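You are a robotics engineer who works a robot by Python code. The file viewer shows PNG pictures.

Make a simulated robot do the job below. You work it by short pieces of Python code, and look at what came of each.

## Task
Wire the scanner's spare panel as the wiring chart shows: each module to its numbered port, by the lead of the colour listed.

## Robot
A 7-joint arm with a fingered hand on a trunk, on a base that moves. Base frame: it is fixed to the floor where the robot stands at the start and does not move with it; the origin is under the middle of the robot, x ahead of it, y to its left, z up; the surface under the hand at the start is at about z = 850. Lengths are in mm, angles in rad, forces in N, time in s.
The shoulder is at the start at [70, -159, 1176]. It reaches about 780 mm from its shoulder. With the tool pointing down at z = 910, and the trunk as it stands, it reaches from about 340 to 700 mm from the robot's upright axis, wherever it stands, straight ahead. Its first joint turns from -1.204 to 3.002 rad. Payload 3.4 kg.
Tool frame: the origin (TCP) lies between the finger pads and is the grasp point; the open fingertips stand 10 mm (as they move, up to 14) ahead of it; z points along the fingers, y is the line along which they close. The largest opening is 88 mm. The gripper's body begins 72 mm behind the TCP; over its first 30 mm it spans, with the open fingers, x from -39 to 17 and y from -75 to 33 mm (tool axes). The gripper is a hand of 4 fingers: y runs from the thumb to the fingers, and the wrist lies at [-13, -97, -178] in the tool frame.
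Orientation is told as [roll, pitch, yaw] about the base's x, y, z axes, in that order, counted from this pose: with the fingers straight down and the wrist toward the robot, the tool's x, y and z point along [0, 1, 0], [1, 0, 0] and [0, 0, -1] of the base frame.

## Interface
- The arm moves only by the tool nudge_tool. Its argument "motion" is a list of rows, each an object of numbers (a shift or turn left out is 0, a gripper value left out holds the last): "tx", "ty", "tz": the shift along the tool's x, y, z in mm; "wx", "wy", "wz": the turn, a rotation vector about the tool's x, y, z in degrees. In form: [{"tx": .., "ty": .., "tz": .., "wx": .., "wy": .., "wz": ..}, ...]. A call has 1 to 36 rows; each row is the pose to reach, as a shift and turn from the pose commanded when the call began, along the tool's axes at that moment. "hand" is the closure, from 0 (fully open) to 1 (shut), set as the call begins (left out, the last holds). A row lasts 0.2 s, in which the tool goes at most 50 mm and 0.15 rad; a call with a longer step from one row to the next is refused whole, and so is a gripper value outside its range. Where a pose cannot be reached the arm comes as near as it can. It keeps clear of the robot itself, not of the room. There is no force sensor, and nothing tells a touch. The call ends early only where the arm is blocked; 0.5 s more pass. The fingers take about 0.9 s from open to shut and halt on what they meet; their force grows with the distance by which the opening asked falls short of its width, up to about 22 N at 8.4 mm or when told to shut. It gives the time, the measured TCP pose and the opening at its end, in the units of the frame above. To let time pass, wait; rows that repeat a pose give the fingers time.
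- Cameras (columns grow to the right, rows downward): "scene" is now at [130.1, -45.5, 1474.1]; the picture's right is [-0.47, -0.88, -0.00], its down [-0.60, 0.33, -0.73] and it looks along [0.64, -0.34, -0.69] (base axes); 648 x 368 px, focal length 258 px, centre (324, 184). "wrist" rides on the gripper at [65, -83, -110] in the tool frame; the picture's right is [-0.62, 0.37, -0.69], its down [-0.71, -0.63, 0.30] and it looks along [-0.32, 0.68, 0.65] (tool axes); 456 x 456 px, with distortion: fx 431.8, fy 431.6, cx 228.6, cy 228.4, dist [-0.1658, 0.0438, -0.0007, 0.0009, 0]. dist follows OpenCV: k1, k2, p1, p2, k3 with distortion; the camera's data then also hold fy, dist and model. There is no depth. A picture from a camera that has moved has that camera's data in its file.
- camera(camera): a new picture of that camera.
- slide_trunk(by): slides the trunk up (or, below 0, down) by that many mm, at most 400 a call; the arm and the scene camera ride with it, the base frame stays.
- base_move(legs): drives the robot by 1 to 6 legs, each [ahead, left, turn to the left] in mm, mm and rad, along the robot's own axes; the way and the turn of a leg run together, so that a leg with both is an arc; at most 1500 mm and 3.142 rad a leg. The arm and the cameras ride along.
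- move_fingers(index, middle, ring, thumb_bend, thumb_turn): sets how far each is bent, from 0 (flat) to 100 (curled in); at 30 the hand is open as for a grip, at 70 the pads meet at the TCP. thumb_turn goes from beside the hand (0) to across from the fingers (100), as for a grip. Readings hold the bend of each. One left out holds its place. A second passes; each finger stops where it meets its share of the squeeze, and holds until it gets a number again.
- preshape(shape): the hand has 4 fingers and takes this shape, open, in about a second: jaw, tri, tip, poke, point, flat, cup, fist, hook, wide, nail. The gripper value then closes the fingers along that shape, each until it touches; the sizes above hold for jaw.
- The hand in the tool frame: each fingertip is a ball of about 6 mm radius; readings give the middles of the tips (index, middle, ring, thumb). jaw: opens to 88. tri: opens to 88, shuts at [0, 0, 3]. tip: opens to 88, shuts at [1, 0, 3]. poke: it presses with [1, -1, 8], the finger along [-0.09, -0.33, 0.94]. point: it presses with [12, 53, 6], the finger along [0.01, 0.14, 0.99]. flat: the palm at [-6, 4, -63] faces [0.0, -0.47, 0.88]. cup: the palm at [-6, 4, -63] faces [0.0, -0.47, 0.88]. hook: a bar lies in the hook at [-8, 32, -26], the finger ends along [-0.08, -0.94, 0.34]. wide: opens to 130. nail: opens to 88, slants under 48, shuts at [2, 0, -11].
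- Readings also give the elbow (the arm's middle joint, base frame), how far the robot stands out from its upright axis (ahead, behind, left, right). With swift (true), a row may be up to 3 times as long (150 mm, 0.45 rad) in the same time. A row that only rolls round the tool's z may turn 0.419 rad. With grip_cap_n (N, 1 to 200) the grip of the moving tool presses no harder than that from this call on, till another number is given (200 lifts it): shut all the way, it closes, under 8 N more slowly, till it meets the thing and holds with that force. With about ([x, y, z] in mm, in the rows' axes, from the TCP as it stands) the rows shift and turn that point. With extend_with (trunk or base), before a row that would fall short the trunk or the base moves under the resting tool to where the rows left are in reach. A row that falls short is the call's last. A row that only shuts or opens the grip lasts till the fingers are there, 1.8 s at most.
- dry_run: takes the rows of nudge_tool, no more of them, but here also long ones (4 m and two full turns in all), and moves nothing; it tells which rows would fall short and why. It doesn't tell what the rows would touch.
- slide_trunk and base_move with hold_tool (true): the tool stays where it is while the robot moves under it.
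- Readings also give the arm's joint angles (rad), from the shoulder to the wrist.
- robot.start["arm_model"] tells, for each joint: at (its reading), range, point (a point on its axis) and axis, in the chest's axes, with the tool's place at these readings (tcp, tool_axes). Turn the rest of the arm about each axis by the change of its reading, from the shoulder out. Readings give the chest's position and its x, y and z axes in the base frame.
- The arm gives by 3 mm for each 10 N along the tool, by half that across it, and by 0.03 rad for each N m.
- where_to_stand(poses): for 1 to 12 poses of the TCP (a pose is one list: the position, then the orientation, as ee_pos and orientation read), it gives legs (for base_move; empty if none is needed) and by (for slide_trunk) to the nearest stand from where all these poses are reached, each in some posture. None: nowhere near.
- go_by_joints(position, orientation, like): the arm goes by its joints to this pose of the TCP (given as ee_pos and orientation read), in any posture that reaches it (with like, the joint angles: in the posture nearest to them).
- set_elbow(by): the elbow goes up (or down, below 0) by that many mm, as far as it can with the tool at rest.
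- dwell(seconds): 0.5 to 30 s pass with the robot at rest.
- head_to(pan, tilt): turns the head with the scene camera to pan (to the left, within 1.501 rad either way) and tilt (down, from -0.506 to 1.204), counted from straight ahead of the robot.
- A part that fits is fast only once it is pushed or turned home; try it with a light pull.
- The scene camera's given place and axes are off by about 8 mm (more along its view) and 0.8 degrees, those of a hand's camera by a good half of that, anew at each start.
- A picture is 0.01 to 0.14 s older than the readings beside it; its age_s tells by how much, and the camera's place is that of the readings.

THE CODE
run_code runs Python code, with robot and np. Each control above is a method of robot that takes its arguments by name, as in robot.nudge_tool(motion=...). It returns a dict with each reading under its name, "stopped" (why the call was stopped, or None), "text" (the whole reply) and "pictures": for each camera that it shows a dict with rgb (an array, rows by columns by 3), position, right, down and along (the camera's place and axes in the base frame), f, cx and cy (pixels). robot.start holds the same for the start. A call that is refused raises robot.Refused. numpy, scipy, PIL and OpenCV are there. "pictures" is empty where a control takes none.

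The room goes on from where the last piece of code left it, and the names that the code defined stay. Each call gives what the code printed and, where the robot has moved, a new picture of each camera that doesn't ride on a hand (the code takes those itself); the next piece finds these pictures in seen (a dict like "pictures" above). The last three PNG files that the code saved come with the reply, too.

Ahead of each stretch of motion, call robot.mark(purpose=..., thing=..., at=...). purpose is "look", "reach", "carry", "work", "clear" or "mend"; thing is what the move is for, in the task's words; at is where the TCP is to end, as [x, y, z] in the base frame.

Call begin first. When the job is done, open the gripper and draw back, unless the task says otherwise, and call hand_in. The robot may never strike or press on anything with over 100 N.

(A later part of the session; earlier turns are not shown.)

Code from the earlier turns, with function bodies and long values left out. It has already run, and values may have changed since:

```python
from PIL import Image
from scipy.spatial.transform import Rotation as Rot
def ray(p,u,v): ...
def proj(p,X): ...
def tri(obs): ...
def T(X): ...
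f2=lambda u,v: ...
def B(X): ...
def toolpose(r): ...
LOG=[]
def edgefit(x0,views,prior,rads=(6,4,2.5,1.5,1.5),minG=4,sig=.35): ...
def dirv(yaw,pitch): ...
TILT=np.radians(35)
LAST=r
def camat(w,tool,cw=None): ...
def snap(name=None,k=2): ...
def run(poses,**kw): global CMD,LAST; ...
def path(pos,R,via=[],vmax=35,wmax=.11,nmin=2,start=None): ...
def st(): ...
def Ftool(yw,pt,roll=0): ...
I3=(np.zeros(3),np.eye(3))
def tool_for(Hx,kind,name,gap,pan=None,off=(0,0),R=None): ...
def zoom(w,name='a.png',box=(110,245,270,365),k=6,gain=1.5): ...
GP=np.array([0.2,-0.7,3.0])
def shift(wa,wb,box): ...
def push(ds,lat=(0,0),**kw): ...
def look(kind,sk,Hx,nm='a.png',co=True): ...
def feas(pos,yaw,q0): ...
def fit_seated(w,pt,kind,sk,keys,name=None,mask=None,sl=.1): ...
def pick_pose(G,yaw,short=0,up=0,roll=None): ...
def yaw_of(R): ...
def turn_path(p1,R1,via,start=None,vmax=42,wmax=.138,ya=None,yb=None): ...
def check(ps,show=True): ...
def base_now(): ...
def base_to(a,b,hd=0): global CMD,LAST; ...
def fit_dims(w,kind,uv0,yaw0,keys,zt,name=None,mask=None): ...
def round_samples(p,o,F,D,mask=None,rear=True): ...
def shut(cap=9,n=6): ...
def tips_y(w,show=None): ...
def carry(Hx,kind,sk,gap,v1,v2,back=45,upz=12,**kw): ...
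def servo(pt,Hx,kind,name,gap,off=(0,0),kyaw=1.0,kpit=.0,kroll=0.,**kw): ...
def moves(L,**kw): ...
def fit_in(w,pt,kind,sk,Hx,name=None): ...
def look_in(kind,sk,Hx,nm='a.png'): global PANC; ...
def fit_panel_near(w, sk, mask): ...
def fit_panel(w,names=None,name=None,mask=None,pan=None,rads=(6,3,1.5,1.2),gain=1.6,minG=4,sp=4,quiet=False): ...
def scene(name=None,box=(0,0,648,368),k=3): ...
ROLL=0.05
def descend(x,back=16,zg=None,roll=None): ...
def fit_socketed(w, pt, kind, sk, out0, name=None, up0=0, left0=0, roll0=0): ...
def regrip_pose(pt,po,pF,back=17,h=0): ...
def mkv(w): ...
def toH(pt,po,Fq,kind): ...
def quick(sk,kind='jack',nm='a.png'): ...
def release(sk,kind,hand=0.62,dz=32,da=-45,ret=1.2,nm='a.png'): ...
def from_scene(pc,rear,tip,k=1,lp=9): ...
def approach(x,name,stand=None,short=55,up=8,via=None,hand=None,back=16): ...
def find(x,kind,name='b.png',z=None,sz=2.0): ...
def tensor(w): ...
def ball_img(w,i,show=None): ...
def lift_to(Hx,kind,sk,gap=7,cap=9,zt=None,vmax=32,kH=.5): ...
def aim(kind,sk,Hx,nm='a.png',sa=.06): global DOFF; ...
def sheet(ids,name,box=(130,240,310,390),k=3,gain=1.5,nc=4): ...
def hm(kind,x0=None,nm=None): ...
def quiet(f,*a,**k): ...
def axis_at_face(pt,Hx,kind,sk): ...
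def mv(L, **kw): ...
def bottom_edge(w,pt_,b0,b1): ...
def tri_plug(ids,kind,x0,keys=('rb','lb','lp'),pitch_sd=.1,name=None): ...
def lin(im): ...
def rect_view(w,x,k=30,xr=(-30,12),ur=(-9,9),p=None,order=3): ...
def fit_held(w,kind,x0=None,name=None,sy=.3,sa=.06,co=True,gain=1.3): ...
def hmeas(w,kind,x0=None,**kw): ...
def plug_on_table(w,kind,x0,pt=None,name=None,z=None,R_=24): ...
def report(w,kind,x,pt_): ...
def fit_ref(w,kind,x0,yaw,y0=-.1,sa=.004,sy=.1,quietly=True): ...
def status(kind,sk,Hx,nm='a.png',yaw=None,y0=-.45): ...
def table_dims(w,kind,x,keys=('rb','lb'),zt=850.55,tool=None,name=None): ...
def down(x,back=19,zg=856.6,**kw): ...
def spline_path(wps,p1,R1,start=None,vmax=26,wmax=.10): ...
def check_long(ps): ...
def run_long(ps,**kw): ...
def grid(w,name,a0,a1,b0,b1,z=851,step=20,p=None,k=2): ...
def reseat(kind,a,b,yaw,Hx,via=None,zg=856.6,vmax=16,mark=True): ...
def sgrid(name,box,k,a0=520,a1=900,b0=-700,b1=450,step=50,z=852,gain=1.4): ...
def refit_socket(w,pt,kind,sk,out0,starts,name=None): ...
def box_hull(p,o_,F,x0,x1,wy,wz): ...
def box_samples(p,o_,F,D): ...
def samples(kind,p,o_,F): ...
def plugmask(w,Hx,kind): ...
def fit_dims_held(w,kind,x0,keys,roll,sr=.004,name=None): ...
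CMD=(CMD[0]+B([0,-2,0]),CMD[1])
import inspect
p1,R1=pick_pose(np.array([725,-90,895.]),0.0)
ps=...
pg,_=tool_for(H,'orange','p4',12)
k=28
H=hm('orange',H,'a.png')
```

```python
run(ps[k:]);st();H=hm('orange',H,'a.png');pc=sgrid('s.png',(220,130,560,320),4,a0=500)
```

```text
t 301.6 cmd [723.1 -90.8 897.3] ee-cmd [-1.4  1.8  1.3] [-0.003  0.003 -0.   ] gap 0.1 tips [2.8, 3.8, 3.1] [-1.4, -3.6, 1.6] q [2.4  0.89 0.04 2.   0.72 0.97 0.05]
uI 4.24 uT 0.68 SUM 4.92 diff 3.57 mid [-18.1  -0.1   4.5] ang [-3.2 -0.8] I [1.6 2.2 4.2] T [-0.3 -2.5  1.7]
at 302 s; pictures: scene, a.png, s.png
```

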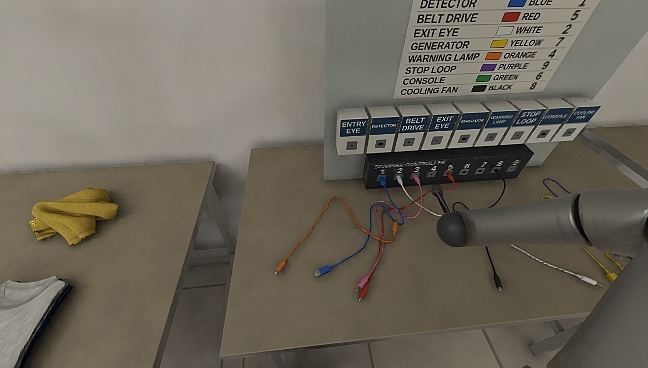

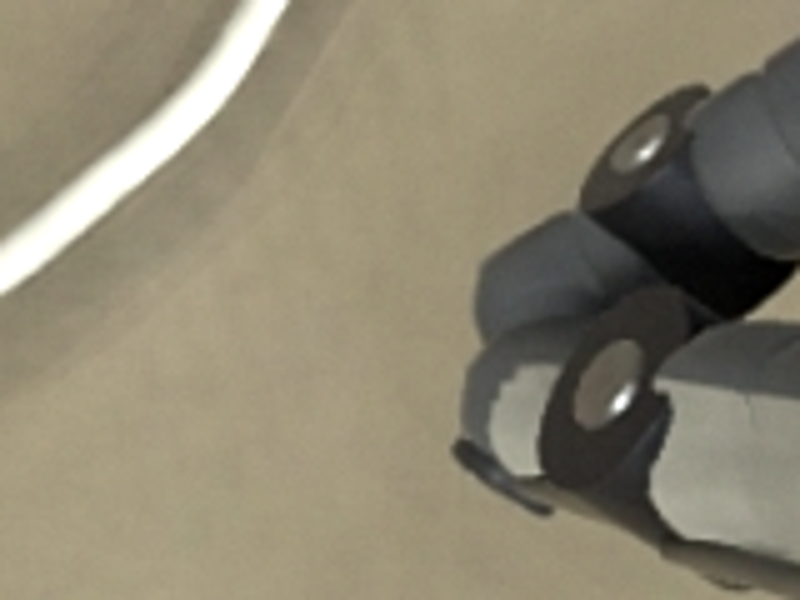

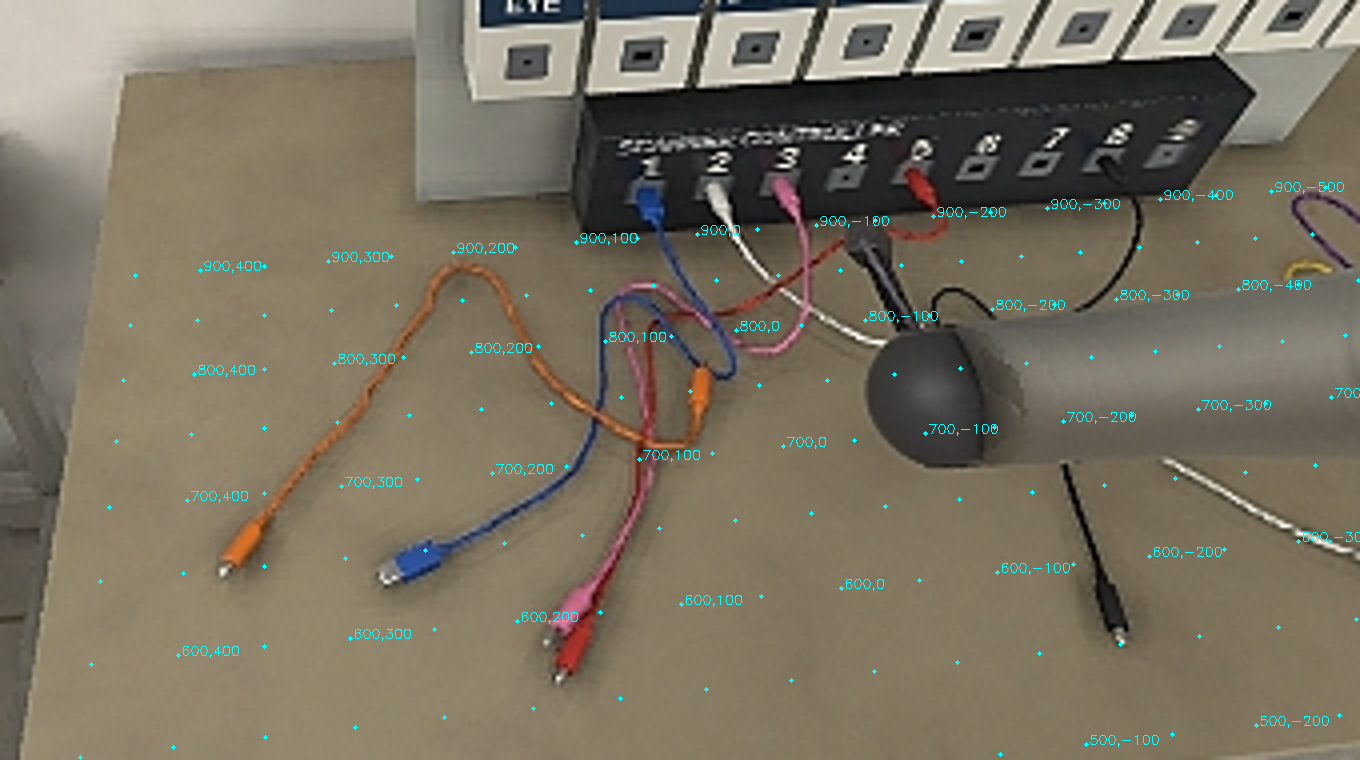

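```python
print(len(LOG))
last=None
for i,w_ in enumerate(LOG):
    r=w_['r'];ft=np.array(r['fingertips'])
    key=(round(ft[0][2]/4),round(ft[1][1]/10))
    if key!=last: print(i,r['t'],ft.round(0).tolist(),r.get('finger_gap'))
    last=key
print({k:v for k,v in LAST.items() if k not in('pictures','text')})
print(TILT,ROLL,GP)
```

```text
156
0 11.1 [[-0.0, 48.0, 2.0], [-8.0, -3.0, -39.0], [-20.0, -7.0, -47.0], [-0.0, -50.0, 1.0]] 85.9
1 12.6 [[1.0, 20.0, -11.0], [-8.0, -3.0, -40.0], [-20.0, -6.0, -47.0], [1.0, -23.0, -12.0]] 32.9
4 17.9 [[0.0, 50.0, 2.0], [-7.0, -3.0, -39.0], [-21.0, -6.0, -46.0], [0.0, -49.0, 2.0]] 82.1
5 19.3 [[-0.0, 19.0, 4.0], [-7.0, -3.0, -39.0], [-21.0, -6.0, -47.0], [-0.0, -20.0, 2.0]] 28.9
16 40.9 [[2.0, 3.0, 1.0], [-8.0, -2.0, -49.0], [-20.0, -4.0, -54.0], [-3.0, -2.0, -0.0]] 4.6
19 44.1 [[0.0, 22.0, 4.0], [-7.0, -3.0, -40.0], [-21.0, -6.0, -47.0], [-0.0, -22.0, 2.0]] 32.6
44 93.4 [[2.0, 2.0, 0.0], [-7.0, -2.0, -49.0], [-22.0, -3.0, -56.0], [2.0, -5.0, 1.0]] 6.0
45 94.7 [[-1.0, 19.0, 4.0], [-7.0, -3.0, -40.0], [-21.0, -6.0, -46.0], [-1.0, -22.0, 3.0]] 25.3
63 132.1 [[2.0, 3.0, 2.0], [-7.0, -3.0, -48.0], [-21.0, -4.0, -53.0], [1.0, -7.0, 1.0]] 6.3
65 135.0 [[-0.0, 20.0, 4.0], [-7.0, -3.0, -40.0], [-21.0, -6.0, -47.0], [0.0, -23.0, 3.0]] 28.2
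71 146.4 [[2.0, 1.0, 1.0], [-6.0, -1.0, -49.0], [-22.0, -3.0, -54.0], [-4.0, -2.0, 0.0]] 4.1
73 150.1 [[0.0, 22.0, 4.0], [-7.0, -3.0, -40.0], [-22.0, -6.0, -47.0], [1.0, -22.0, 3.0]] 29.8
92 173.2 [[1.0, -0.0, 2.0], [-7.0, -3.0, -46.0], [-21.0, -5.0, -52.0], [-1.0, -6.0, 3.0]] 0.0
93 176.2 [[0.0, 18.0, 2.0], [-7.0, -4.0, -39.0], [-21.0, -6.0, -48.0], [1.0, -20.0, 1.0]] 25.4
{'stopped': None, 't': 301.6, 'ee_pos': [629.7, -363.7, 898.6], 'orientation': [0.608, 0.047, -1.972], 'finger_gap': 0.1, 'shape': 'tip', 'bend': [70.0, 100.0, 100.0, 70.0, 100.0], 'fingertips': [[2.8, 3.8, 3.1], [-6.6, -2.4, -49.1], [-20.5, -5.0, -54.6], [-1.4, -3.6, 1.6]], 'joint angles': [2.395, 0.888, 0.045, 2.004, 0.723, 0.969, 0.051], 'elbow': [373.7, -250.0, 1267.7], "joints allow a turn about the tool's z of": [3.491, -6.283], 'trunk travel left (down, up)': [-779.0, 61.0], 'robot x, y, heading': [325.9, 179.9, -0.397], 'stands out': [505.0, 256.0, 252.0, 452.0], 'chest position': [325.4, 179.0, 1157.4], 'chest axes': [[0.9211, -0.3893, -0.0004], [0.3893, 0.9211, 0.0016], [-0.0002, -0.0016, 1.0]], 'head pan, tilt': [-0.101, 0.799]}
0.6108652381980153 0.05 [ 0.2 -0.7  3. ]
at 302 s; pictures: none, as the robot has not moved
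```

```python
for i in range(0,6):
    r=LOG[i]['r'];print(i,r['t'],r['shape'],r['fingertips'],r['bend'],r['finger_gap'],T(np.array(r['ee_pos'])).round(1),r['orientation'])
ims=[Image.fromarray(LOG[i]['rgb']).resize((912,912),Image.BICUBIC) for i in (1,3)]
ims[0].save('a.png');ims[1].save('b.png')
import linecache
ks=[k for k in linecache.cache if not k.endswith('.py')];print(len(ks),ks[:5])
```

```text
0 11.1 nail [[-0.5, 47.7, 2.2], [-8.2, -3.3, -39.0], [-20.5, -6.6, -47.3], [-0.5, -49.5, 1.4]] [31.0, 93.0, 95.0, 30.0, 97.0] 85.9 [ 575.2  -63.4 1000.1] [0.695, 0.002, 1.167]
1 12.6 nail [[1.1, 20.5, -11.0], [-7.7, -3.0, -40.3], [-19.8, -5.8, -47.0], [1.3, -23.1, -11.9]] [66.0, 93.0, 95.0, 43.0, 100.0] 32.9 [619.2 -64.6 908.7] [0.703, -0.002, 1.176]
2 14.2 nail [[0.7, 24.6, -11.2], [-6.6, -3.0, -38.9], [-21.2, -5.7, -47.8], [0.9, -24.7, -10.8]] [62.0, 93.0, 95.0, 42.0, 100.0] 35.3 [585.7 -65.8 866.4] [0.695, -0.002, 1.192]
3 15.5 nail [[0.7, 24.6, -11.2], [-6.6, -3.0, -38.9], [-21.2, -5.7, -47.8], [0.9, -24.7, -10.8]] [62.0, 93.0, 95.0, 42.0, 100.0] 35.3 [570.8 -64.9 849.9] [0.699, -0.008, 1.176]
4 17.9 tip [[0.4, 49.5, 1.6], [-6.6, -3.0, -38.9], [-20.7, -6.4, -45.8], [0.5, -49.0, 2.1]] [31.0, 93.0, 95.0, 34.0, 96.0] 82.1 [583.4 -66.6 878.2] [0.621, 0.008, 1.165]
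5 19.3 tip [[-0.2, 18.7, 3.6], [-6.8, -2.7, -38.9], [-21.4, -6.4, -47.1], [-0.3, -20.1, 2.2]] [58.0, 93.0, 95.0, 57.0, 100.0] 28.9 [577.3 -67.9 868.8] [0.611, -0.001, 1.174]
211 ['code0', 'code1', 'code2', 'code3', 'code4']
at 302 s; pictures: a.png, b.png
```

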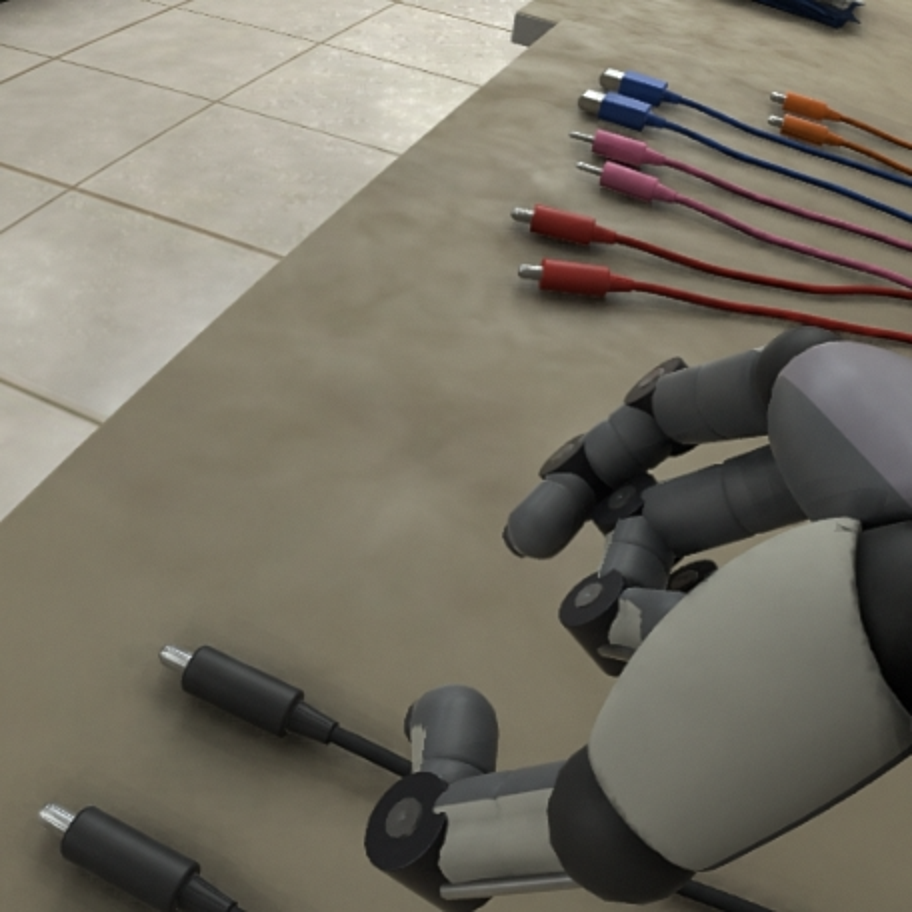

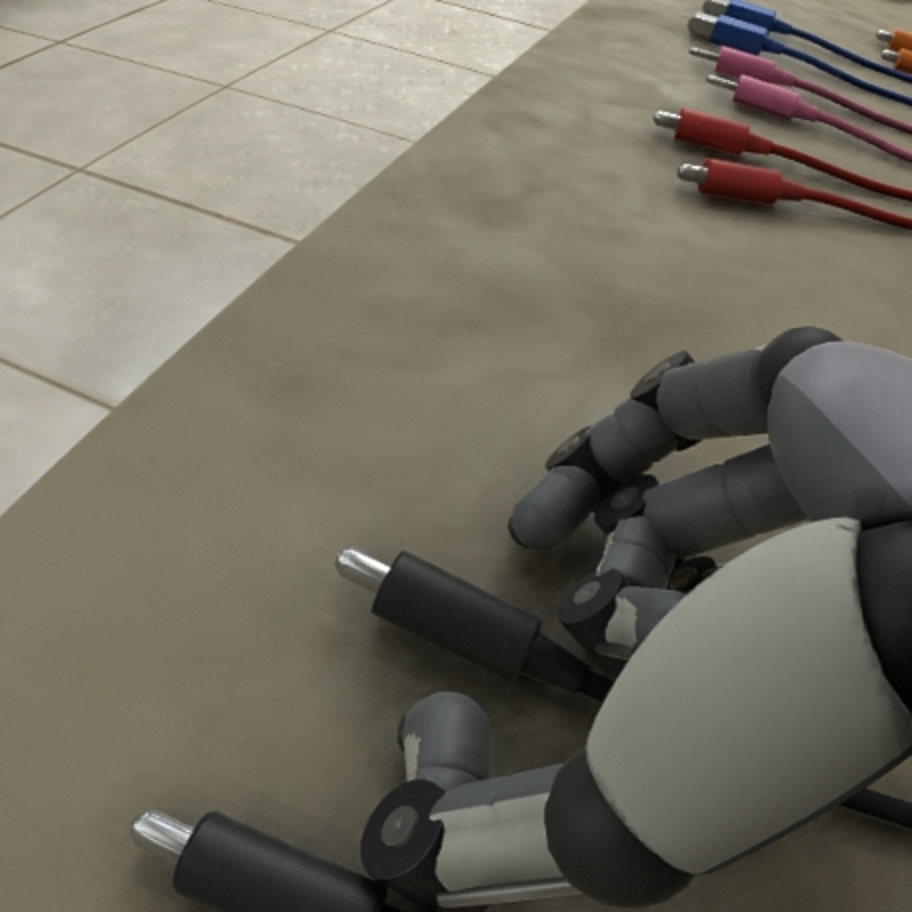

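```python
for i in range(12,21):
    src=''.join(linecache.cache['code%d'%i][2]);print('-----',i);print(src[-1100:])
for i in (2,3):
    r=LOG[i]['r'];print(T(LOG[i]['cmd'][0]).round(1),T(np.array(r['ee_pos'])).round(1),Rot.from_matrix(toolpose(r)[1]@LOG[i]['cmd'][1].T).as_rotvec().round(4))
    pt=toolpose(r);print([T(pt[0]+pt[1]@np.array(f)).round(1) for f in r['fingertips']])
```

```text
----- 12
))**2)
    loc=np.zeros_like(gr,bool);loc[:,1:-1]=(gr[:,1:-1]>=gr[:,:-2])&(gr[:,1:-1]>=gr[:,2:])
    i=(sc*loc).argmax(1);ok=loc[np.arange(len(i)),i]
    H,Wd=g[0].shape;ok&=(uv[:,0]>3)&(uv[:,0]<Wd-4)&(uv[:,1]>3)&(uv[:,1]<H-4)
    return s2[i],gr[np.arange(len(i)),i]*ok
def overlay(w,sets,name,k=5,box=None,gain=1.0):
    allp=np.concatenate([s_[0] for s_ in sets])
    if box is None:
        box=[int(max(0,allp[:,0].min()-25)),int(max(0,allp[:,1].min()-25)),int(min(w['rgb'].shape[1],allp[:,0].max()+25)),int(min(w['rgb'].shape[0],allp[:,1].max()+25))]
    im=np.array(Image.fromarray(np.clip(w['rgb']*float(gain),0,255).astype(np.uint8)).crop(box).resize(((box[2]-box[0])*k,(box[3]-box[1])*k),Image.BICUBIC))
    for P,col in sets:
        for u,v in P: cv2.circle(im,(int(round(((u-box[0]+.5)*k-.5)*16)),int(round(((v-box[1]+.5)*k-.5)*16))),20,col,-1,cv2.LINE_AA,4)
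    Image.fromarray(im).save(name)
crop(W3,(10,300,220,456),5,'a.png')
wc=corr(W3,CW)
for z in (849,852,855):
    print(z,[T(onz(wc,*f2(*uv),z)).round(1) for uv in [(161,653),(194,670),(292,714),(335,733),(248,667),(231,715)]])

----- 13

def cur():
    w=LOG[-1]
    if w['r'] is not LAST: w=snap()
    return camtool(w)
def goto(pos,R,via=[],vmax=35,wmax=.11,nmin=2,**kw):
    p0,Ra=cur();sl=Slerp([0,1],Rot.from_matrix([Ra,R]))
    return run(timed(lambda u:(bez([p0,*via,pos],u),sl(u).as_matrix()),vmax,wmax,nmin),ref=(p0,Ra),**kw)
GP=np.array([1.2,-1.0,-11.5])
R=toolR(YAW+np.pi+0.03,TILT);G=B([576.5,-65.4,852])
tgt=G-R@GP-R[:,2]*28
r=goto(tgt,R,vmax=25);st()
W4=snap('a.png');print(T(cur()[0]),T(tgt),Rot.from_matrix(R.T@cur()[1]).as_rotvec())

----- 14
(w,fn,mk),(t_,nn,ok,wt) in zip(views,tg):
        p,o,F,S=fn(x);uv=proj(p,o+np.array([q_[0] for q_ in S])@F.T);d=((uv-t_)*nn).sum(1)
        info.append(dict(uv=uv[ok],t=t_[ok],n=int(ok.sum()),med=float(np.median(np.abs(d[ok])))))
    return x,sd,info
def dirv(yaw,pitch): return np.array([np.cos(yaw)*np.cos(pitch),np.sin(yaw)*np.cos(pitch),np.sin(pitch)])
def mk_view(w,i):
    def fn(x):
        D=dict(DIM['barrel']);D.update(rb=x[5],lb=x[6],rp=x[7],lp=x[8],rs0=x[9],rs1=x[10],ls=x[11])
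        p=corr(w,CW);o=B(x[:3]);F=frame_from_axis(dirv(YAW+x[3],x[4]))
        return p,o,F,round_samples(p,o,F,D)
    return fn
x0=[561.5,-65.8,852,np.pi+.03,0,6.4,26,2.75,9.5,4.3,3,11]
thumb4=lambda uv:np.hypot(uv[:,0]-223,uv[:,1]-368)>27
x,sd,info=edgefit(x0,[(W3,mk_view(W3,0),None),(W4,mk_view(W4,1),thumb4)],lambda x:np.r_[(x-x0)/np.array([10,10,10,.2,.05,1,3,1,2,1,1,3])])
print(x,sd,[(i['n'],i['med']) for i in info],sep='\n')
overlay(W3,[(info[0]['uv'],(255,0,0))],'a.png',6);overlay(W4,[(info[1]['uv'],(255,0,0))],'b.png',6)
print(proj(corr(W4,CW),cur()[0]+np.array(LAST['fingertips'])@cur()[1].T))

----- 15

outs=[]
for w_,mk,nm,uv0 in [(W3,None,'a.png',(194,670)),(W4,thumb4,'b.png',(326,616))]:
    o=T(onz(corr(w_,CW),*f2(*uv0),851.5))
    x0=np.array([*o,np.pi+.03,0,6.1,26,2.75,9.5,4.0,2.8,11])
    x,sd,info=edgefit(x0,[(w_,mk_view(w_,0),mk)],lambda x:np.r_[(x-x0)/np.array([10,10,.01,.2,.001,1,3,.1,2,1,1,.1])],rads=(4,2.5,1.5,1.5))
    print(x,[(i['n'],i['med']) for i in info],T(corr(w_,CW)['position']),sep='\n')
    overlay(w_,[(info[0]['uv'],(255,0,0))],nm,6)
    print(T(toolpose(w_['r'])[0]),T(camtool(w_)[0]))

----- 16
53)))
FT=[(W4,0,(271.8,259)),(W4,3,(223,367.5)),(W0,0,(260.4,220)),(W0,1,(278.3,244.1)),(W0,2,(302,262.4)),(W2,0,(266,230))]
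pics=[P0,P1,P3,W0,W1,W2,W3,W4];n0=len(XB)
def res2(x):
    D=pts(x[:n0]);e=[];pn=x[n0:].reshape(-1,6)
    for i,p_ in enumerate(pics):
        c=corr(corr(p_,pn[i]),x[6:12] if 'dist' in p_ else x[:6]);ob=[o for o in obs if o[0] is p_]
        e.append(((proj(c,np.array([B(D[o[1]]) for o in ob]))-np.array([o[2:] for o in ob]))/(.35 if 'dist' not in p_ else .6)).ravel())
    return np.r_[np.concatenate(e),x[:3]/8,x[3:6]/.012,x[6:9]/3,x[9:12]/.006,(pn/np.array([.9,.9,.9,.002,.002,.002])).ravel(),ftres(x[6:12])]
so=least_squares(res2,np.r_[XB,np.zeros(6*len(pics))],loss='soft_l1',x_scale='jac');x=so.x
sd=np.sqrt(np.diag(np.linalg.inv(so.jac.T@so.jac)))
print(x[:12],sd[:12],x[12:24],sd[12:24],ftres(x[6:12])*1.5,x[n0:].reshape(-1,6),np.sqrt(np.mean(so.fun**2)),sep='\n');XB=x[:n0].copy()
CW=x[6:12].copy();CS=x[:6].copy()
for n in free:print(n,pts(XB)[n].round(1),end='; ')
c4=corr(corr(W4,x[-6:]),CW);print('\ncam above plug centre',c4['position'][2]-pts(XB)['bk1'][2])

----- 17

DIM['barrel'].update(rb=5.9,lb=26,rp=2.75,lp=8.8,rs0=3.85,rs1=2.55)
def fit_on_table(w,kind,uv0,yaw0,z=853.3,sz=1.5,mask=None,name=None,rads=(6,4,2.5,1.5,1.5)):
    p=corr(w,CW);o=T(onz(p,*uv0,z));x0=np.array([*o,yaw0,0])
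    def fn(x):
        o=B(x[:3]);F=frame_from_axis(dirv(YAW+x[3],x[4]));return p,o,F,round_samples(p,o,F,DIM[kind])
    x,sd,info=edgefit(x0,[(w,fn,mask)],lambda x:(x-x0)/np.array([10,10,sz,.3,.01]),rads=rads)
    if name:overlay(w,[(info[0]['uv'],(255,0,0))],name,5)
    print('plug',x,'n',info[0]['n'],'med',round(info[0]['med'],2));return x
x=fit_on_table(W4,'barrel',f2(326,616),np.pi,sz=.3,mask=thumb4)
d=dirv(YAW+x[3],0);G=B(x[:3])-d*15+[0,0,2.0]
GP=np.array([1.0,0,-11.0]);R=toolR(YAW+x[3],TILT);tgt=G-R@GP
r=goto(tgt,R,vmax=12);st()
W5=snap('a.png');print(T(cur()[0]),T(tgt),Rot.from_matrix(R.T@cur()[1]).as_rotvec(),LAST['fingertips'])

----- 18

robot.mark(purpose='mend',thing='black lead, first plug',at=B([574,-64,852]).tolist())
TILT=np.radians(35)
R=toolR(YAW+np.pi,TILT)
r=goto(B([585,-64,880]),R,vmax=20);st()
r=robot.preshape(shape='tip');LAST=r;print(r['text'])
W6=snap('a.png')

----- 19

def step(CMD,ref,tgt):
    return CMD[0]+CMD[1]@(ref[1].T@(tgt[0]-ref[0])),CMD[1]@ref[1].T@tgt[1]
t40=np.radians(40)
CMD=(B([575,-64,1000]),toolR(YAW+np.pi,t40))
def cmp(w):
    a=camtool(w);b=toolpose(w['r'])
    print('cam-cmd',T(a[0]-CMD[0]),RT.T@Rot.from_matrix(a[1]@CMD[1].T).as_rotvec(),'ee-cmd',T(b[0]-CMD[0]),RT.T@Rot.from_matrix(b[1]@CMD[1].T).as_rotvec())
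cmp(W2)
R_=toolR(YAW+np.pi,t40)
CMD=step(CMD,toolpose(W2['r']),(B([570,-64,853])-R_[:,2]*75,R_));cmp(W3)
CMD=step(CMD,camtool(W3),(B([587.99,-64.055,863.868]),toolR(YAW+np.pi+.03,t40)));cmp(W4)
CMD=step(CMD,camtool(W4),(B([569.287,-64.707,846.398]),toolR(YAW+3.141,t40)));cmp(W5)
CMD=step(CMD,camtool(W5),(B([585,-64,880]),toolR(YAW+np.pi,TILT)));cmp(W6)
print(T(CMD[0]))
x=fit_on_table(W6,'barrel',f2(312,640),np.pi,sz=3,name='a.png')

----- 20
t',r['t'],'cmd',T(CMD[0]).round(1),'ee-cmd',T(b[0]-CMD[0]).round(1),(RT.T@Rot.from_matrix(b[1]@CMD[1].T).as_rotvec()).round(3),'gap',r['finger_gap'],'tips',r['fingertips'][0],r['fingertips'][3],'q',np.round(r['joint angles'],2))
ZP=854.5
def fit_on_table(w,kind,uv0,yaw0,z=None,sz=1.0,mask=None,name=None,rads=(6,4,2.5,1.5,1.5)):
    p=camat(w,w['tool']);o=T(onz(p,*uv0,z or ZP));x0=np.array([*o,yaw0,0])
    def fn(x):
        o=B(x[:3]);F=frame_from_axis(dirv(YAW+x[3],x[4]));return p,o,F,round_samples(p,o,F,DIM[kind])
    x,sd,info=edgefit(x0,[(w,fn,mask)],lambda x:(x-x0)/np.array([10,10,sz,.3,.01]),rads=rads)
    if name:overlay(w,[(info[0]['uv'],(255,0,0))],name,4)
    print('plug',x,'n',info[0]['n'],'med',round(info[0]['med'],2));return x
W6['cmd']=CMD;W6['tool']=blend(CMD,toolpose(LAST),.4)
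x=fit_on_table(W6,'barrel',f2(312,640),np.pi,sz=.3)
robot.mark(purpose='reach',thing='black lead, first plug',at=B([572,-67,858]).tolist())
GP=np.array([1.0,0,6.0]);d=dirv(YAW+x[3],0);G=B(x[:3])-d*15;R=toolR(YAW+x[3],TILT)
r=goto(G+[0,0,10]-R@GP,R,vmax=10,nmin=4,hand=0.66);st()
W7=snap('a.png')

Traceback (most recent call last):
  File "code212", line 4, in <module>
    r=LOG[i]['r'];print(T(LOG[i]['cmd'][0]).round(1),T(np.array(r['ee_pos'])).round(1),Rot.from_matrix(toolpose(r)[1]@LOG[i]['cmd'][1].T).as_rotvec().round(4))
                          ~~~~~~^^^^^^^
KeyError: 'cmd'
at 302 s; pictures: none, as the robot has not moved
```

```python
def colour_of(w_):
    p=camat(w_,I3);X=GP+Ftool(0,TILT)@[8,0,0];u,v=proj(p,X)[0].round().astype(int)
    return w_['rgb'][v-3:v+4,u-3:u+4].reshape(-1,3).mean(0).round()
prev=None
for i,w_ in enumerate(LOG):
    r=w_['r'];ft=np.array(r['fingertips']);g=ft[0][1]-ft[3][1]
    if 'cmd' not in w_ or not 14<g<26: continue
    if prev is not None and r['t']==prev: continue
    prev=r['t'];t=r['t']
    kind='barrel' if t<62 else 'jack' if t<115 else 'red' if t<225 else 'pink' if t<262 else 'usb' if t<282 else 'orange'
    if kind=='usb':continue
    try:
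        x_,uI,uT,e,a_,b_=hmeas(w_,kind,None)
        print(i,t,kind,colour_of(w_).astype(int),T(w_['cmd'][0]).round().astype(int),round(np.degrees(yaw_of(w_['cmd'][1]))),'SUM %.2f'%(uI+uT),'back %.1f'%-e[0],np.degrees([x_[3],x_[4]-TILT]).round(1),'span %.1f'%(a_[1]-b_[1]),r['finger_gap'])
    except Exception as ex: print(i,t,'err',ex)
```

```text
8 22.9 barrel [45 46 45] [574 -67 883] 180 SUM 2.37 back 14.8 [-2.1 -1. ] span 18.7 7.0
9 28.6 barrel [25 26 25] [ 815 -331  915] 0 SUM 4.01 back 14.8 [-2.9 -2.4] span 18.4 6.0
10 30.1 barrel [26 26 25] [ 864 -333  904] -2 SUM 3.70 back 14.9 [-1.8 -1.3] span 18.2 5.9
11 32.8 barrel [23 23 23] [ 877 -332  905] -1 SUM 3.80 back 14.9 [-1.1 -1.6] span 18.2 5.9
21 47.9 barrel [27 27 26] [ 834 -317  859] -34 SUM 0.77 back 15.9 [0.5 3.2] span 20.0 7.5
22 49.0 barrel [28 28 26] [ 834 -317  856] -34 SUM 0.97 back 16.0 [-1.   1.6] span 19.1 5.6
23 50.9 barrel [27 28 27] [ 874 -333  905] -1 SUM 0.50 back 15.9 [-1.4  0.4] span 20.3 6.1
24 52.1 barrel [29 29 28] [ 877 -334  904] -1 SUM 0.79 back 15.8 [-1.3  1.1] span 19.7 5.8
25 53.3 barrel [27 27 27] [ 881 -334  904] -1 SUM 1.70 back 15.5 [-5.3 -0.3] span 19.2 5.5
26 54.6 barrel [26 26 26] [ 886 -333  904] -1 SUM 2.82 back 14.8 [-3.1  0.5] span 18.0 4.4
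27 55.8 barrel [24 24 24] [ 893 -332  902] -1 SUM 2.80 back 13.6 [-5.9 -4.3] span 17.9 4.4
28 56.8 barrel [23 23 23] [ 892 -331  904] -1 SUM 3.03 back 14.2 [-1.1 -1.6] span 17.6 4.4
29 57.8 barrel [19 20 19] [ 887 -331  904] -1 SUM 3.23 back 15.2 [ 1.  -0.3] span 17.1 4.4
33 70.3 jack [127 127 118] [ 534 -358  858] 180 SUM 1.78 back 15.3 [-0.2  0.4] span 20.1 9.0
34 75.9 jack [139 141 133] [865  -5 904] 0 SUM 3.59 back 15.4 [-2.7 -7.5] span 20.1 8.1
35 77.4 jack [146 147 140] [873  -6 902] -2 SUM 3.78 back 15.4 [-2.3 -7.7] span 20.2 8.1
36 78.8 jack [133 135 127] [879  -5 906] -2 SUM 4.15 back 15.3 [ 0.1 -1.2] span 19.4 6.3
40 87.0 jack [170 172 162] [864   4 857] 33 SUM 2.53 back 15.6 [-2.2  1.8] span 17.8 5.0
41 89.8 jack [134 135 126] [868  -7 905] -1 SUM 3.04 back 15.4 [-5.  -1.2] span 19.0 6.1
42 90.9 jack [131 132 124] [873  -7 906] -4 SUM 3.40 back 15.5 [-3.6  0. ] span 18.6 6.2
43 92.1 jack [137 138 129] [878  -6 906] -4 SUM 3.59 back 15.5 [-2.   3.4] span 18.8 6.2
47 97.6 jack [149 151 143] [878  -6 900] -4 SUM 1.08 back 16.7 [-3.1 -3. ] span 18.0 5.5
48 98.7 jack [141 142 134] [884  -6 904] -4 SUM 1.31 back 16.0 [-5.   1.7] span 18.5 5.5
49 99.8 jack [136 138 130] [888  -5 904] -4 SUM 1.50 back 15.5 [-2.4  3.9] span 18.2 4.8
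50 100.7 jack [137 138 130] [889  -5 904] -4 SUM 1.22 back 15.4 [-2.4  3.9] span 18.4 4.8
51 101.5 jack [136 137 129] [892  -5 904] -4 SUM 1.30 back 14.8 [-1.7  6.8] span 18.3 5.4
52 102.4 jack [126 128 120] [891  -3 906] -4 SUM 1.38 back 14.7 [-0.8  7.6] span 17.6 4.4
53 103.5 jack [128 129 121] [891  -6 903] -4 SUM 0.87 back 18.5 [-5.2  2.1] span 17.9 4.8
54 104.2 jack [130 132 124] [893  -6 903] -4 SUM 1.37 back 15.0 [-4.2  1.8] span 17.9 5.0
55 105.4 jack [125 126 119] [888  -6 903] -4 SUM 1.76 back 16.0 [-3.8  0.7] span 17.6 5.0
58 118.9 red [130  55  51] [596 142 858] 202 SUM 1.74 back 15.8 [-0.7  2.4] span 19.9 7.8
59 120.2 red [146  60  56] [596 142 870] 202 SUM 1.94 back 15.9 [ 0.5 -0. ] span 21.0 7.9
60 124.3 red [117  34  30] [670  40 945] 100 SUM 2.00 back 15.8 [-5.5 -6. ] span 19.9 6.9
61 127.8 red [116  36  31] [723   9 865] 10 SUM 2.60 back 15.9 [-7.2 -3.6] span 20.0 6.7
62 129.0 red [120  39  34] [723   9 858] 10 SUM 1.69 back 15.7 [-5.2  1.8] span 21.6 9.9
66 138.5 red [146  56  52] [ 861 -151  858] 66 SUM 1.87 back 14.6 [3.1 0.7] span 19.5 6.0
67 139.9 red [141  47  42] [ 861 -151  866] 66 SUM 1.44 back 14.4 [-6.6  2.1] span 19.8 6.4
69 143.9 red [107  38  34] [ 873 -169  905] -3 SUM 2.39 back 14.7 [-1.8  0.5] span 18.6 5.5
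70 145.0 red [112  40  37] [ 879 -168  907] -1 SUM 2.48 back 14.7 [-1.2  1.5] span 18.6 5.5
75 153.8 red [130  44  39] [ 872 -131  857] 54 SUM 2.52 back 17.5 [-3.5  0.8] span 19.5 7.7
76 155.0 red [137  44  40] [ 872 -131  857] 54 SUM 1.88 back 17.6 [-2.9  1.6] span 20.4 6.8
77 156.0 red [131  41  37] [ 872 -131  856] 54 SUM 2.24 back 17.4 [-2.5  1.4] span 20.9 6.9
78 157.0 red [139  44  39] [ 872 -131  856] 54 SUM 2.22 back 17.5 [-2.2  1.7] span 17.7 4.7
79 158.2 red [136  42  37] [ 872 -131  868] 54 SUM 2.52 back 17.5 [-3.7  1.2] span 19.7 6.2
80 161.0 red [105  36  33] [ 871 -169  906] -1 SUM 2.84 back 17.7 [-3.1 -1.9] span 19.9 7.5
82 162.0 red [102  35  31] [ 877 -169  904] -3 SUM 2.81 back 17.7 [-3.1 -1.6] span 19.9 7.5
83 162.7 red [114  37  32] [ 880 -169  905] -3 SUM 3.56 back 17.2 [-2.6  3.1] span 19.3 5.8
85 164.1 red [106  34  30] [ 881 -170  904] -3 SUM 4.06 back 16.7 [-4.2 -1.9] span 18.8 5.6
90 171.4 red [135  40  35] [ 865 -146  859] 50 SUM 1.46 back 22.3 [-3.  0.] span 14.1 1.3
94 179.9 red [140  40  35] [ 873 -135  859] 52 SUM 1.56 back 18.7 [-3.1  0.3] span 21.2 7.3
95 181.2 red [140  41  36] [ 873 -135  867] 52 SUM 2.08 back 18.7 [-3.2 -1.6] span 20.8 7.5
96 184.5 red [115  37  32] [ 871 -170  904] -3 SUM 2.15 back 18.9 [-3.6 -2.2] span 20.7 7.4
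97 185.5 red [98 30 25] [ 878 -171  904] -3 SUM 2.14 back 18.7 [-1.9 -0.4] span 20.7 7.4
98 186.5 red [106  33  28] [ 878 -171  903] -3 SUM 2.16 back 18.4 [-2.9 -0.7] span 20.7 7.4
99 187.5 red [96 29 25] [ 880 -171  903] -3 SUM 2.36 back 18.3 [-4.8 -1.8] span 20.6 8.6
100 188.6 red [107  32  29] [ 882 -171  903] -3 SUM 2.88 back 17.3 [-5.5 -5.2] span 19.7 7.6
101 189.4 red [105  32  27] [ 884 -170  904] -3 SUM 2.98 back 17.1 [-3.8 -2.3] span 19.8 8.7
102 190.1 red [107  33  28] [ 886 -169  903] -3 SUM 2.54 back 16.7 [-4.5 -2.3] span 20.0 8.7
103 190.7 red [94 28 24] [ 889 -169  903] -3 SUM 2.70 back 16.1 [-3.7 -3.8] span 19.9 8.2
106 195.6 red [125  55  52] [ 881 -170  899] -3 SUM -1.89 back 18.3 [-3.9 -3.1] span 18.8 5.3
107 196.6 red [130  55  51] [ 888 -168  900] -3 SUM -1.69 back 17.2 [-5.4 -3.6] span 18.7 5.2
108 197.3 red [127  52  48] [ 890 -166  902] -3 SUM -1.78 back 17.0 [-3.8  1.2] span 18.4 5.1
109 198.0 red [120  48  44] [ 892 -166  901] -3 SUM -1.88 back 17.0 [-2.2 -0.2] span 18.2 5.0
110 198.8 red [112  45  42] [ 885 -168  901] -3 SUM -1.56 back 18.3 [-2.4  0.8] span 18.0 5.1
111 199.2 red [115  48  45] [ 883 -169  901] -3 SUM -1.56 back 18.7 [-2.4  1.8] span 18.0 5.0
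115 212.7 red [177 106 135] [584 271 859] 183 SUM 1.81 back 17.6 [-0.9 -2.1] span 21.1 9.3
116 219.7 red [151  81 107] [810  99 922] 12 SUM -0.02 back 16.7 [-0.8  7.5] span 20.0 7.0
117 224.1 red [153  82 109] [856  99 859] 5 SUM 1.73 back 15.7 [11.4 -4.5] span 22.4 9.1
118 225.3 pink [151  82 107] [854  99 859] -9 SUM 2.97 back 15.7 [ 7.5 -5.5] span 27.4 13.3
120 228.9 pink [91 48 63] [852 103 859] -30 SUM 2.83 back 16.4 [ 4.8 -4.8] span 20.4 10.0
121 230.3 pink [105  57  74] [852 103 858] -30 SUM 2.33 back 16.5 [ 5.5 -4.1] span 22.4 11.3
122 231.8 pink [104  57  74] [852 103 865] -30 SUM 2.62 back 16.3 [-0.4 -3.9] span 20.7 8.8
123 235.8 pink [147  82 107] [867 -60 905] 0 SUM 4.72 back 16.3 [ 5.1 -0.7] span 19.5 6.7
124 237.3 pink [135  75  98] [872 -60 906] 4 SUM 4.86 back 16.5 [5.6 0.3] span 19.5 6.7
125 238.1 pink [126  70  91] [875 -59 906] 4 SUM 4.61 back 16.5 [ 5.  -0.7] span 19.8 6.7
126 239.1 pink [140  78 102] [878 -59 906] 4 SUM 4.56 back 16.1 [ 4.4 -1.7] span 19.8 6.7
127 240.0 pink [144  80 105] [881 -59 904] 4 SUM 4.71 back 15.6 [ 5.5 -1.9] span 19.6 6.7
128 240.9 pink [150  85 110] [883 -59 904] 4 SUM 4.73 back 15.6 [ 6.3 -0.8] span 19.6 6.7
130 244.6 pink [150  87 112] [879 -61 902] 4 SUM 4.48 back 18.5 [ 6.  -3.7] span 19.0 7.4
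131 247.4 pink [159  87 116] [879 -61 898] 4 SUM -3.16 back 19.3 [ 3.8 -0.2] span 18.5 6.3
132 248.8 pink [166  92 121] [888 -58 899] 4 SUM -3.04 back 17.9 [ 3.  -0.9] span 18.8 6.1
133 249.6 pink [145  78 105] [891 -56 898] 4 SUM -3.76 back 17.9 [ 4.3 -2.6] span 18.3 6.7
134 250.6 pink [137  74 100] [882 -60 900] 4 SUM -2.72 back 19.4 [ 4.8 -3.1] span 18.0 5.6
152 290.8 orange [147  77  33] [671 425 859] 183 SUM 2.51 back 18.7 [-0.5  1.8] span 20.5 6.4
153 297.0 orange [168  90  40] [760 282 905] 45 SUM 3.40 back 18.9 [-2.4 -3.2] span 20.1 5.9
at 302 s; pictures: none, as the robot has not moved
```

```python
pc=scene('s.png',(360,190,440,260),12);w=snap('w.png')
```

```text
at 302 s; pictures: s.png, w.png
```

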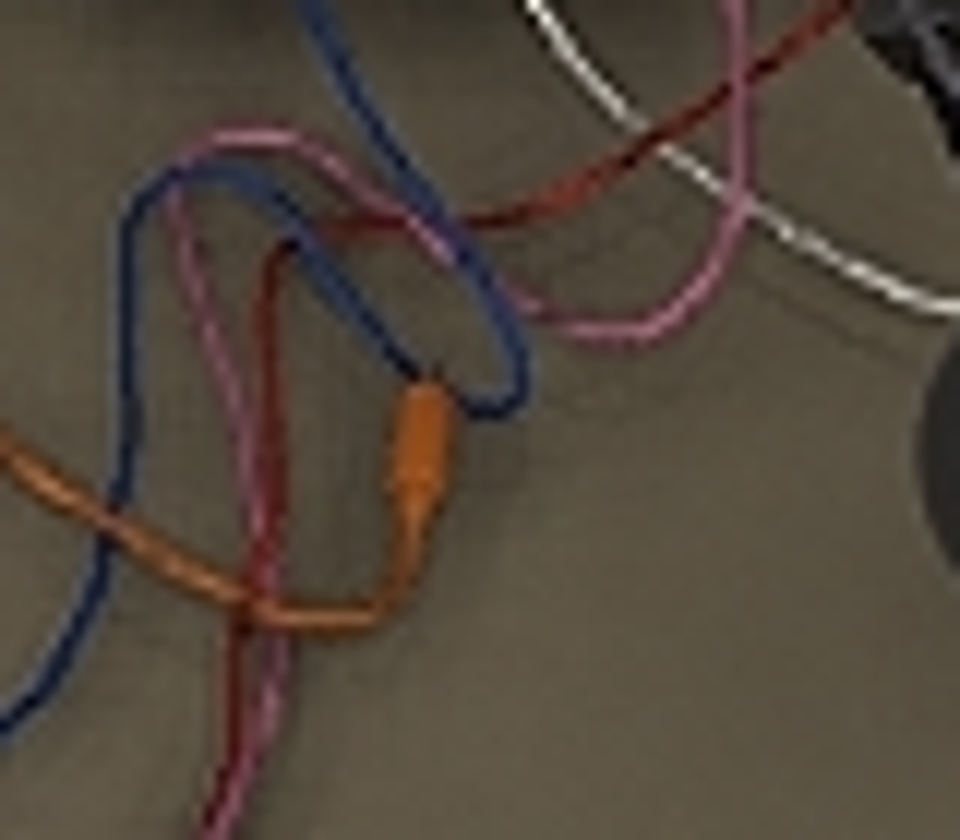

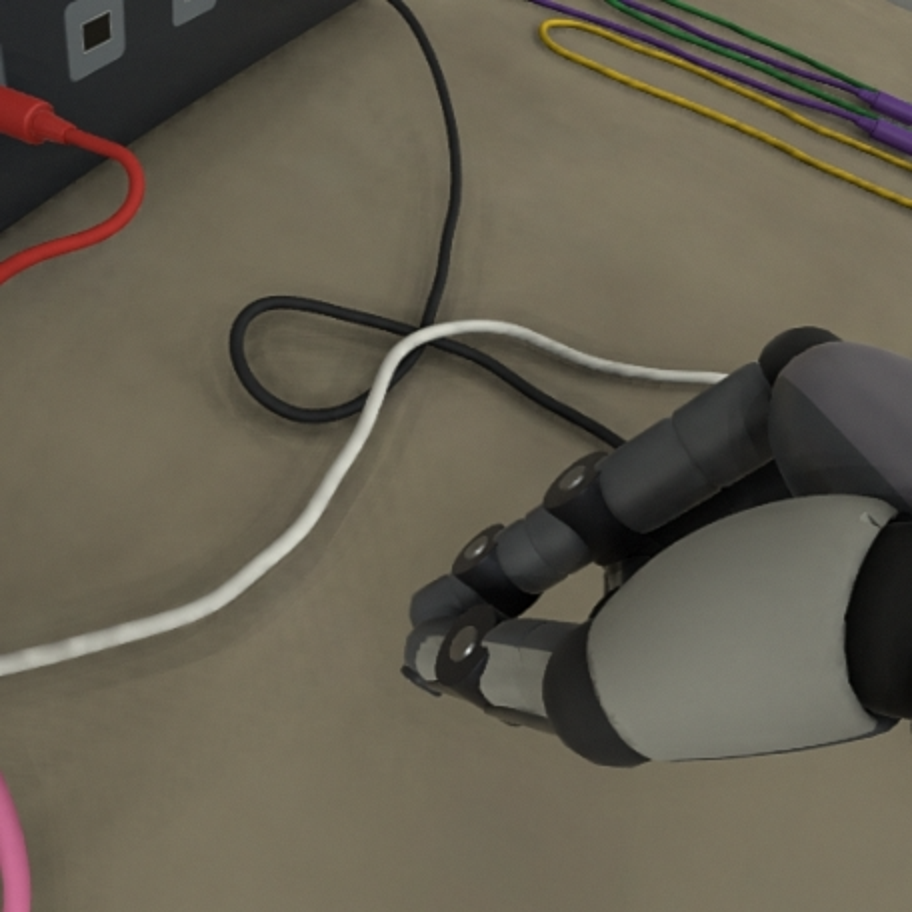

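```python
xs=from_scene(pc,(360*12+412,190*12+505),(360*12+430,190*12+385),k=12,lp=0)
x=np.r_[xs,0]
G=x[:3]-dirv(x[3],0)*19
p1,R1=pick_pose(G,x[3],short=40,up=8)
robot.mark(purpose='mend',thing='orange plug fell: pick it again',at=B(G).tolist())
ps=path(p1,R1,via=[(CMD[0]+p1)/2+[0,0,20]],vmax=30);print(T(p1))
if check(ps): run(ps,hand=0.72);st()
w=snap('w.png')
```

```text
scene: front [767.9  36.1 856.5] yaw -23 len 36
[726.71   51.295 899.53 ]
7 rows; every row is in reach | model end q [2.06 0.48 0.53 1.9  1.3  1.4  0.4 ] margin 0.49
t 303.6 cmd [726.7  51.3 899.5] ee-cmd [-1.2  2.6  1. ] [-0.003  0.001 -0.002] gap 25.4 tips [0.2, 17.8, 3.1] [0.6, -19.3, 2.4] q [2.07 0.46 0.52 1.9  1.32 1.4  0.41]
at 304 s; pictures: scene, w.png
```

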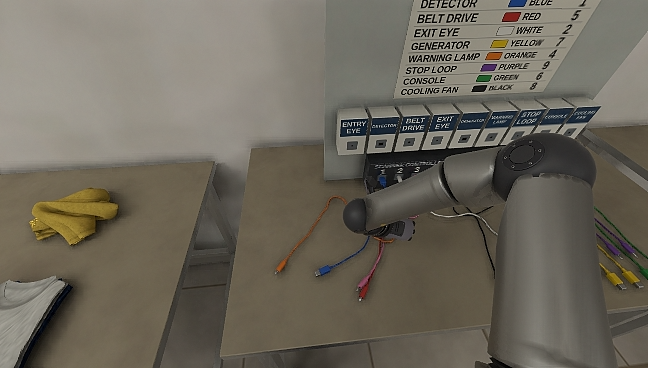

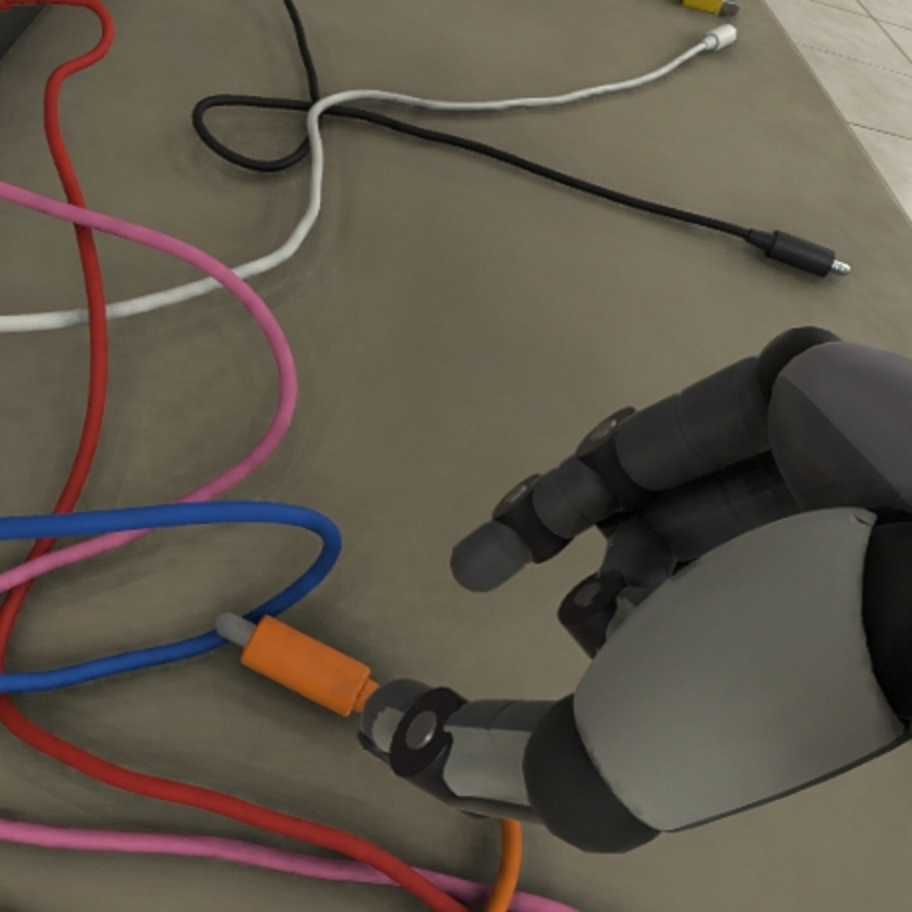

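```python
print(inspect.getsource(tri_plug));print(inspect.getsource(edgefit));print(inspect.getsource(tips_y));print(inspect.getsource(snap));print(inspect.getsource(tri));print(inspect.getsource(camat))
zoom(w,'a.png',box=(90,240,230,390),k=6)
p=camat(w,w['tool'])
def tri2(uvw,uvs):
    A=[];b=[]
    for c,uv in ((p,uvw),(pc,uvs)):
        d=ray(c,*uv);d=d/np.linalg.norm(d);M=np.eye(3)-np.outer(d,d);A.append(M);b.append(M@c['position'])
    X=np.linalg.lstsq(np.vstack(A),np.concatenate(b),rcond=None)[0];return T(X),[np.linalg.norm(a_@X-b_).round(1) for a_,b_ in zip(A,b)]
sp=lambda u,v:(360+(u+.5)/12-.5,190+(v+.5)/12-.5)
print(tri2(f2(259,642),sp(428,392)),tri2(f2(359,690),sp(415,490)))
```

```text
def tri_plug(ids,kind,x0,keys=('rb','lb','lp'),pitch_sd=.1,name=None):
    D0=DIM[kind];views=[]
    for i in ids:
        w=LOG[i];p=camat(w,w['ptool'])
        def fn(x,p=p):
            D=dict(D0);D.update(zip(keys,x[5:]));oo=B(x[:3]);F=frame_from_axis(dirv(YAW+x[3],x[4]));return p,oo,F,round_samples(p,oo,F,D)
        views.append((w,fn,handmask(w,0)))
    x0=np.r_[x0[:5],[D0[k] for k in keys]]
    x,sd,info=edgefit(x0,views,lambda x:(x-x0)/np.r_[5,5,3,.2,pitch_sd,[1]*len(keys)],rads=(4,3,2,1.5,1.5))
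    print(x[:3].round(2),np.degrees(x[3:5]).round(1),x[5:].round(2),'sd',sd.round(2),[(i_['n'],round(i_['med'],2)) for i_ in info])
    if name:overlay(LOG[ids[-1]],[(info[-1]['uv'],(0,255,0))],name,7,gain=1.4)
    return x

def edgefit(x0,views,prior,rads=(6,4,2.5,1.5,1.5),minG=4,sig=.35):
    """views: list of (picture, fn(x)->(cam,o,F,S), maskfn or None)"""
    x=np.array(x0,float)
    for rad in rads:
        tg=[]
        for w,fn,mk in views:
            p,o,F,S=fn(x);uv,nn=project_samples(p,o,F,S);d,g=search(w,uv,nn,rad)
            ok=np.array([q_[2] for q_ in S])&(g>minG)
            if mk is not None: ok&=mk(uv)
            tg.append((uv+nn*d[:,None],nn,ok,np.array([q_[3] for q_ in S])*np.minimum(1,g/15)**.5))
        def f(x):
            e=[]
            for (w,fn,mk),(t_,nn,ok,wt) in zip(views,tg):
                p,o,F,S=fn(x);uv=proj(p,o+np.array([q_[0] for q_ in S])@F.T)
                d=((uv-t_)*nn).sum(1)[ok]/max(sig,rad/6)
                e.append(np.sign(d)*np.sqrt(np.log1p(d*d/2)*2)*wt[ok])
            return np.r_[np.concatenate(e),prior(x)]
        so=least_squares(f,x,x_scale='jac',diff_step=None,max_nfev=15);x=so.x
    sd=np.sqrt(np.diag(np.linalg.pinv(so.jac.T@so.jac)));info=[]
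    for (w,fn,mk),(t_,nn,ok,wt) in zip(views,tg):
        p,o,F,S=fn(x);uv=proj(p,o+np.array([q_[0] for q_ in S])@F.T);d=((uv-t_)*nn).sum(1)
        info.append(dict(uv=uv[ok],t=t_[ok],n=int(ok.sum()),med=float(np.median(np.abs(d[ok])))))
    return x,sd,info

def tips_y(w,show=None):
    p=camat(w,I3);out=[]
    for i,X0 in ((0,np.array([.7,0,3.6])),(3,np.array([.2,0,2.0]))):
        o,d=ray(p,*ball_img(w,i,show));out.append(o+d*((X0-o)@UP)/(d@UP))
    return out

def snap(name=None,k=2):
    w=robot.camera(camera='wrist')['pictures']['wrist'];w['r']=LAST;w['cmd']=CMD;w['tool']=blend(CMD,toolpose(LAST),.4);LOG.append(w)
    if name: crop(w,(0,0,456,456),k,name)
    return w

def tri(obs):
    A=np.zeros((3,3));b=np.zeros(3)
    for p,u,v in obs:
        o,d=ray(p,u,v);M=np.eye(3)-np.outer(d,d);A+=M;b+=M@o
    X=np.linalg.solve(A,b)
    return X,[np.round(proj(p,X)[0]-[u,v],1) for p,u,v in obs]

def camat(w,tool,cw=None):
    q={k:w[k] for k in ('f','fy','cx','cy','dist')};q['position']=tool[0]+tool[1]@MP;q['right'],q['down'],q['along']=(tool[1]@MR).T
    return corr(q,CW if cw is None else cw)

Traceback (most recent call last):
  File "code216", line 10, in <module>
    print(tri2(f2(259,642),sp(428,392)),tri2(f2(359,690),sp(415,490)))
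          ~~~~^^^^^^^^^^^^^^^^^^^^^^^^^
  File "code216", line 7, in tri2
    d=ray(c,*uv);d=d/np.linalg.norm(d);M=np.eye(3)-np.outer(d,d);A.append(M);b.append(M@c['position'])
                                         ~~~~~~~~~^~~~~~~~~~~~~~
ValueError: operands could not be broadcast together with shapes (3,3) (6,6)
at 304 s; pictures: a.png
```

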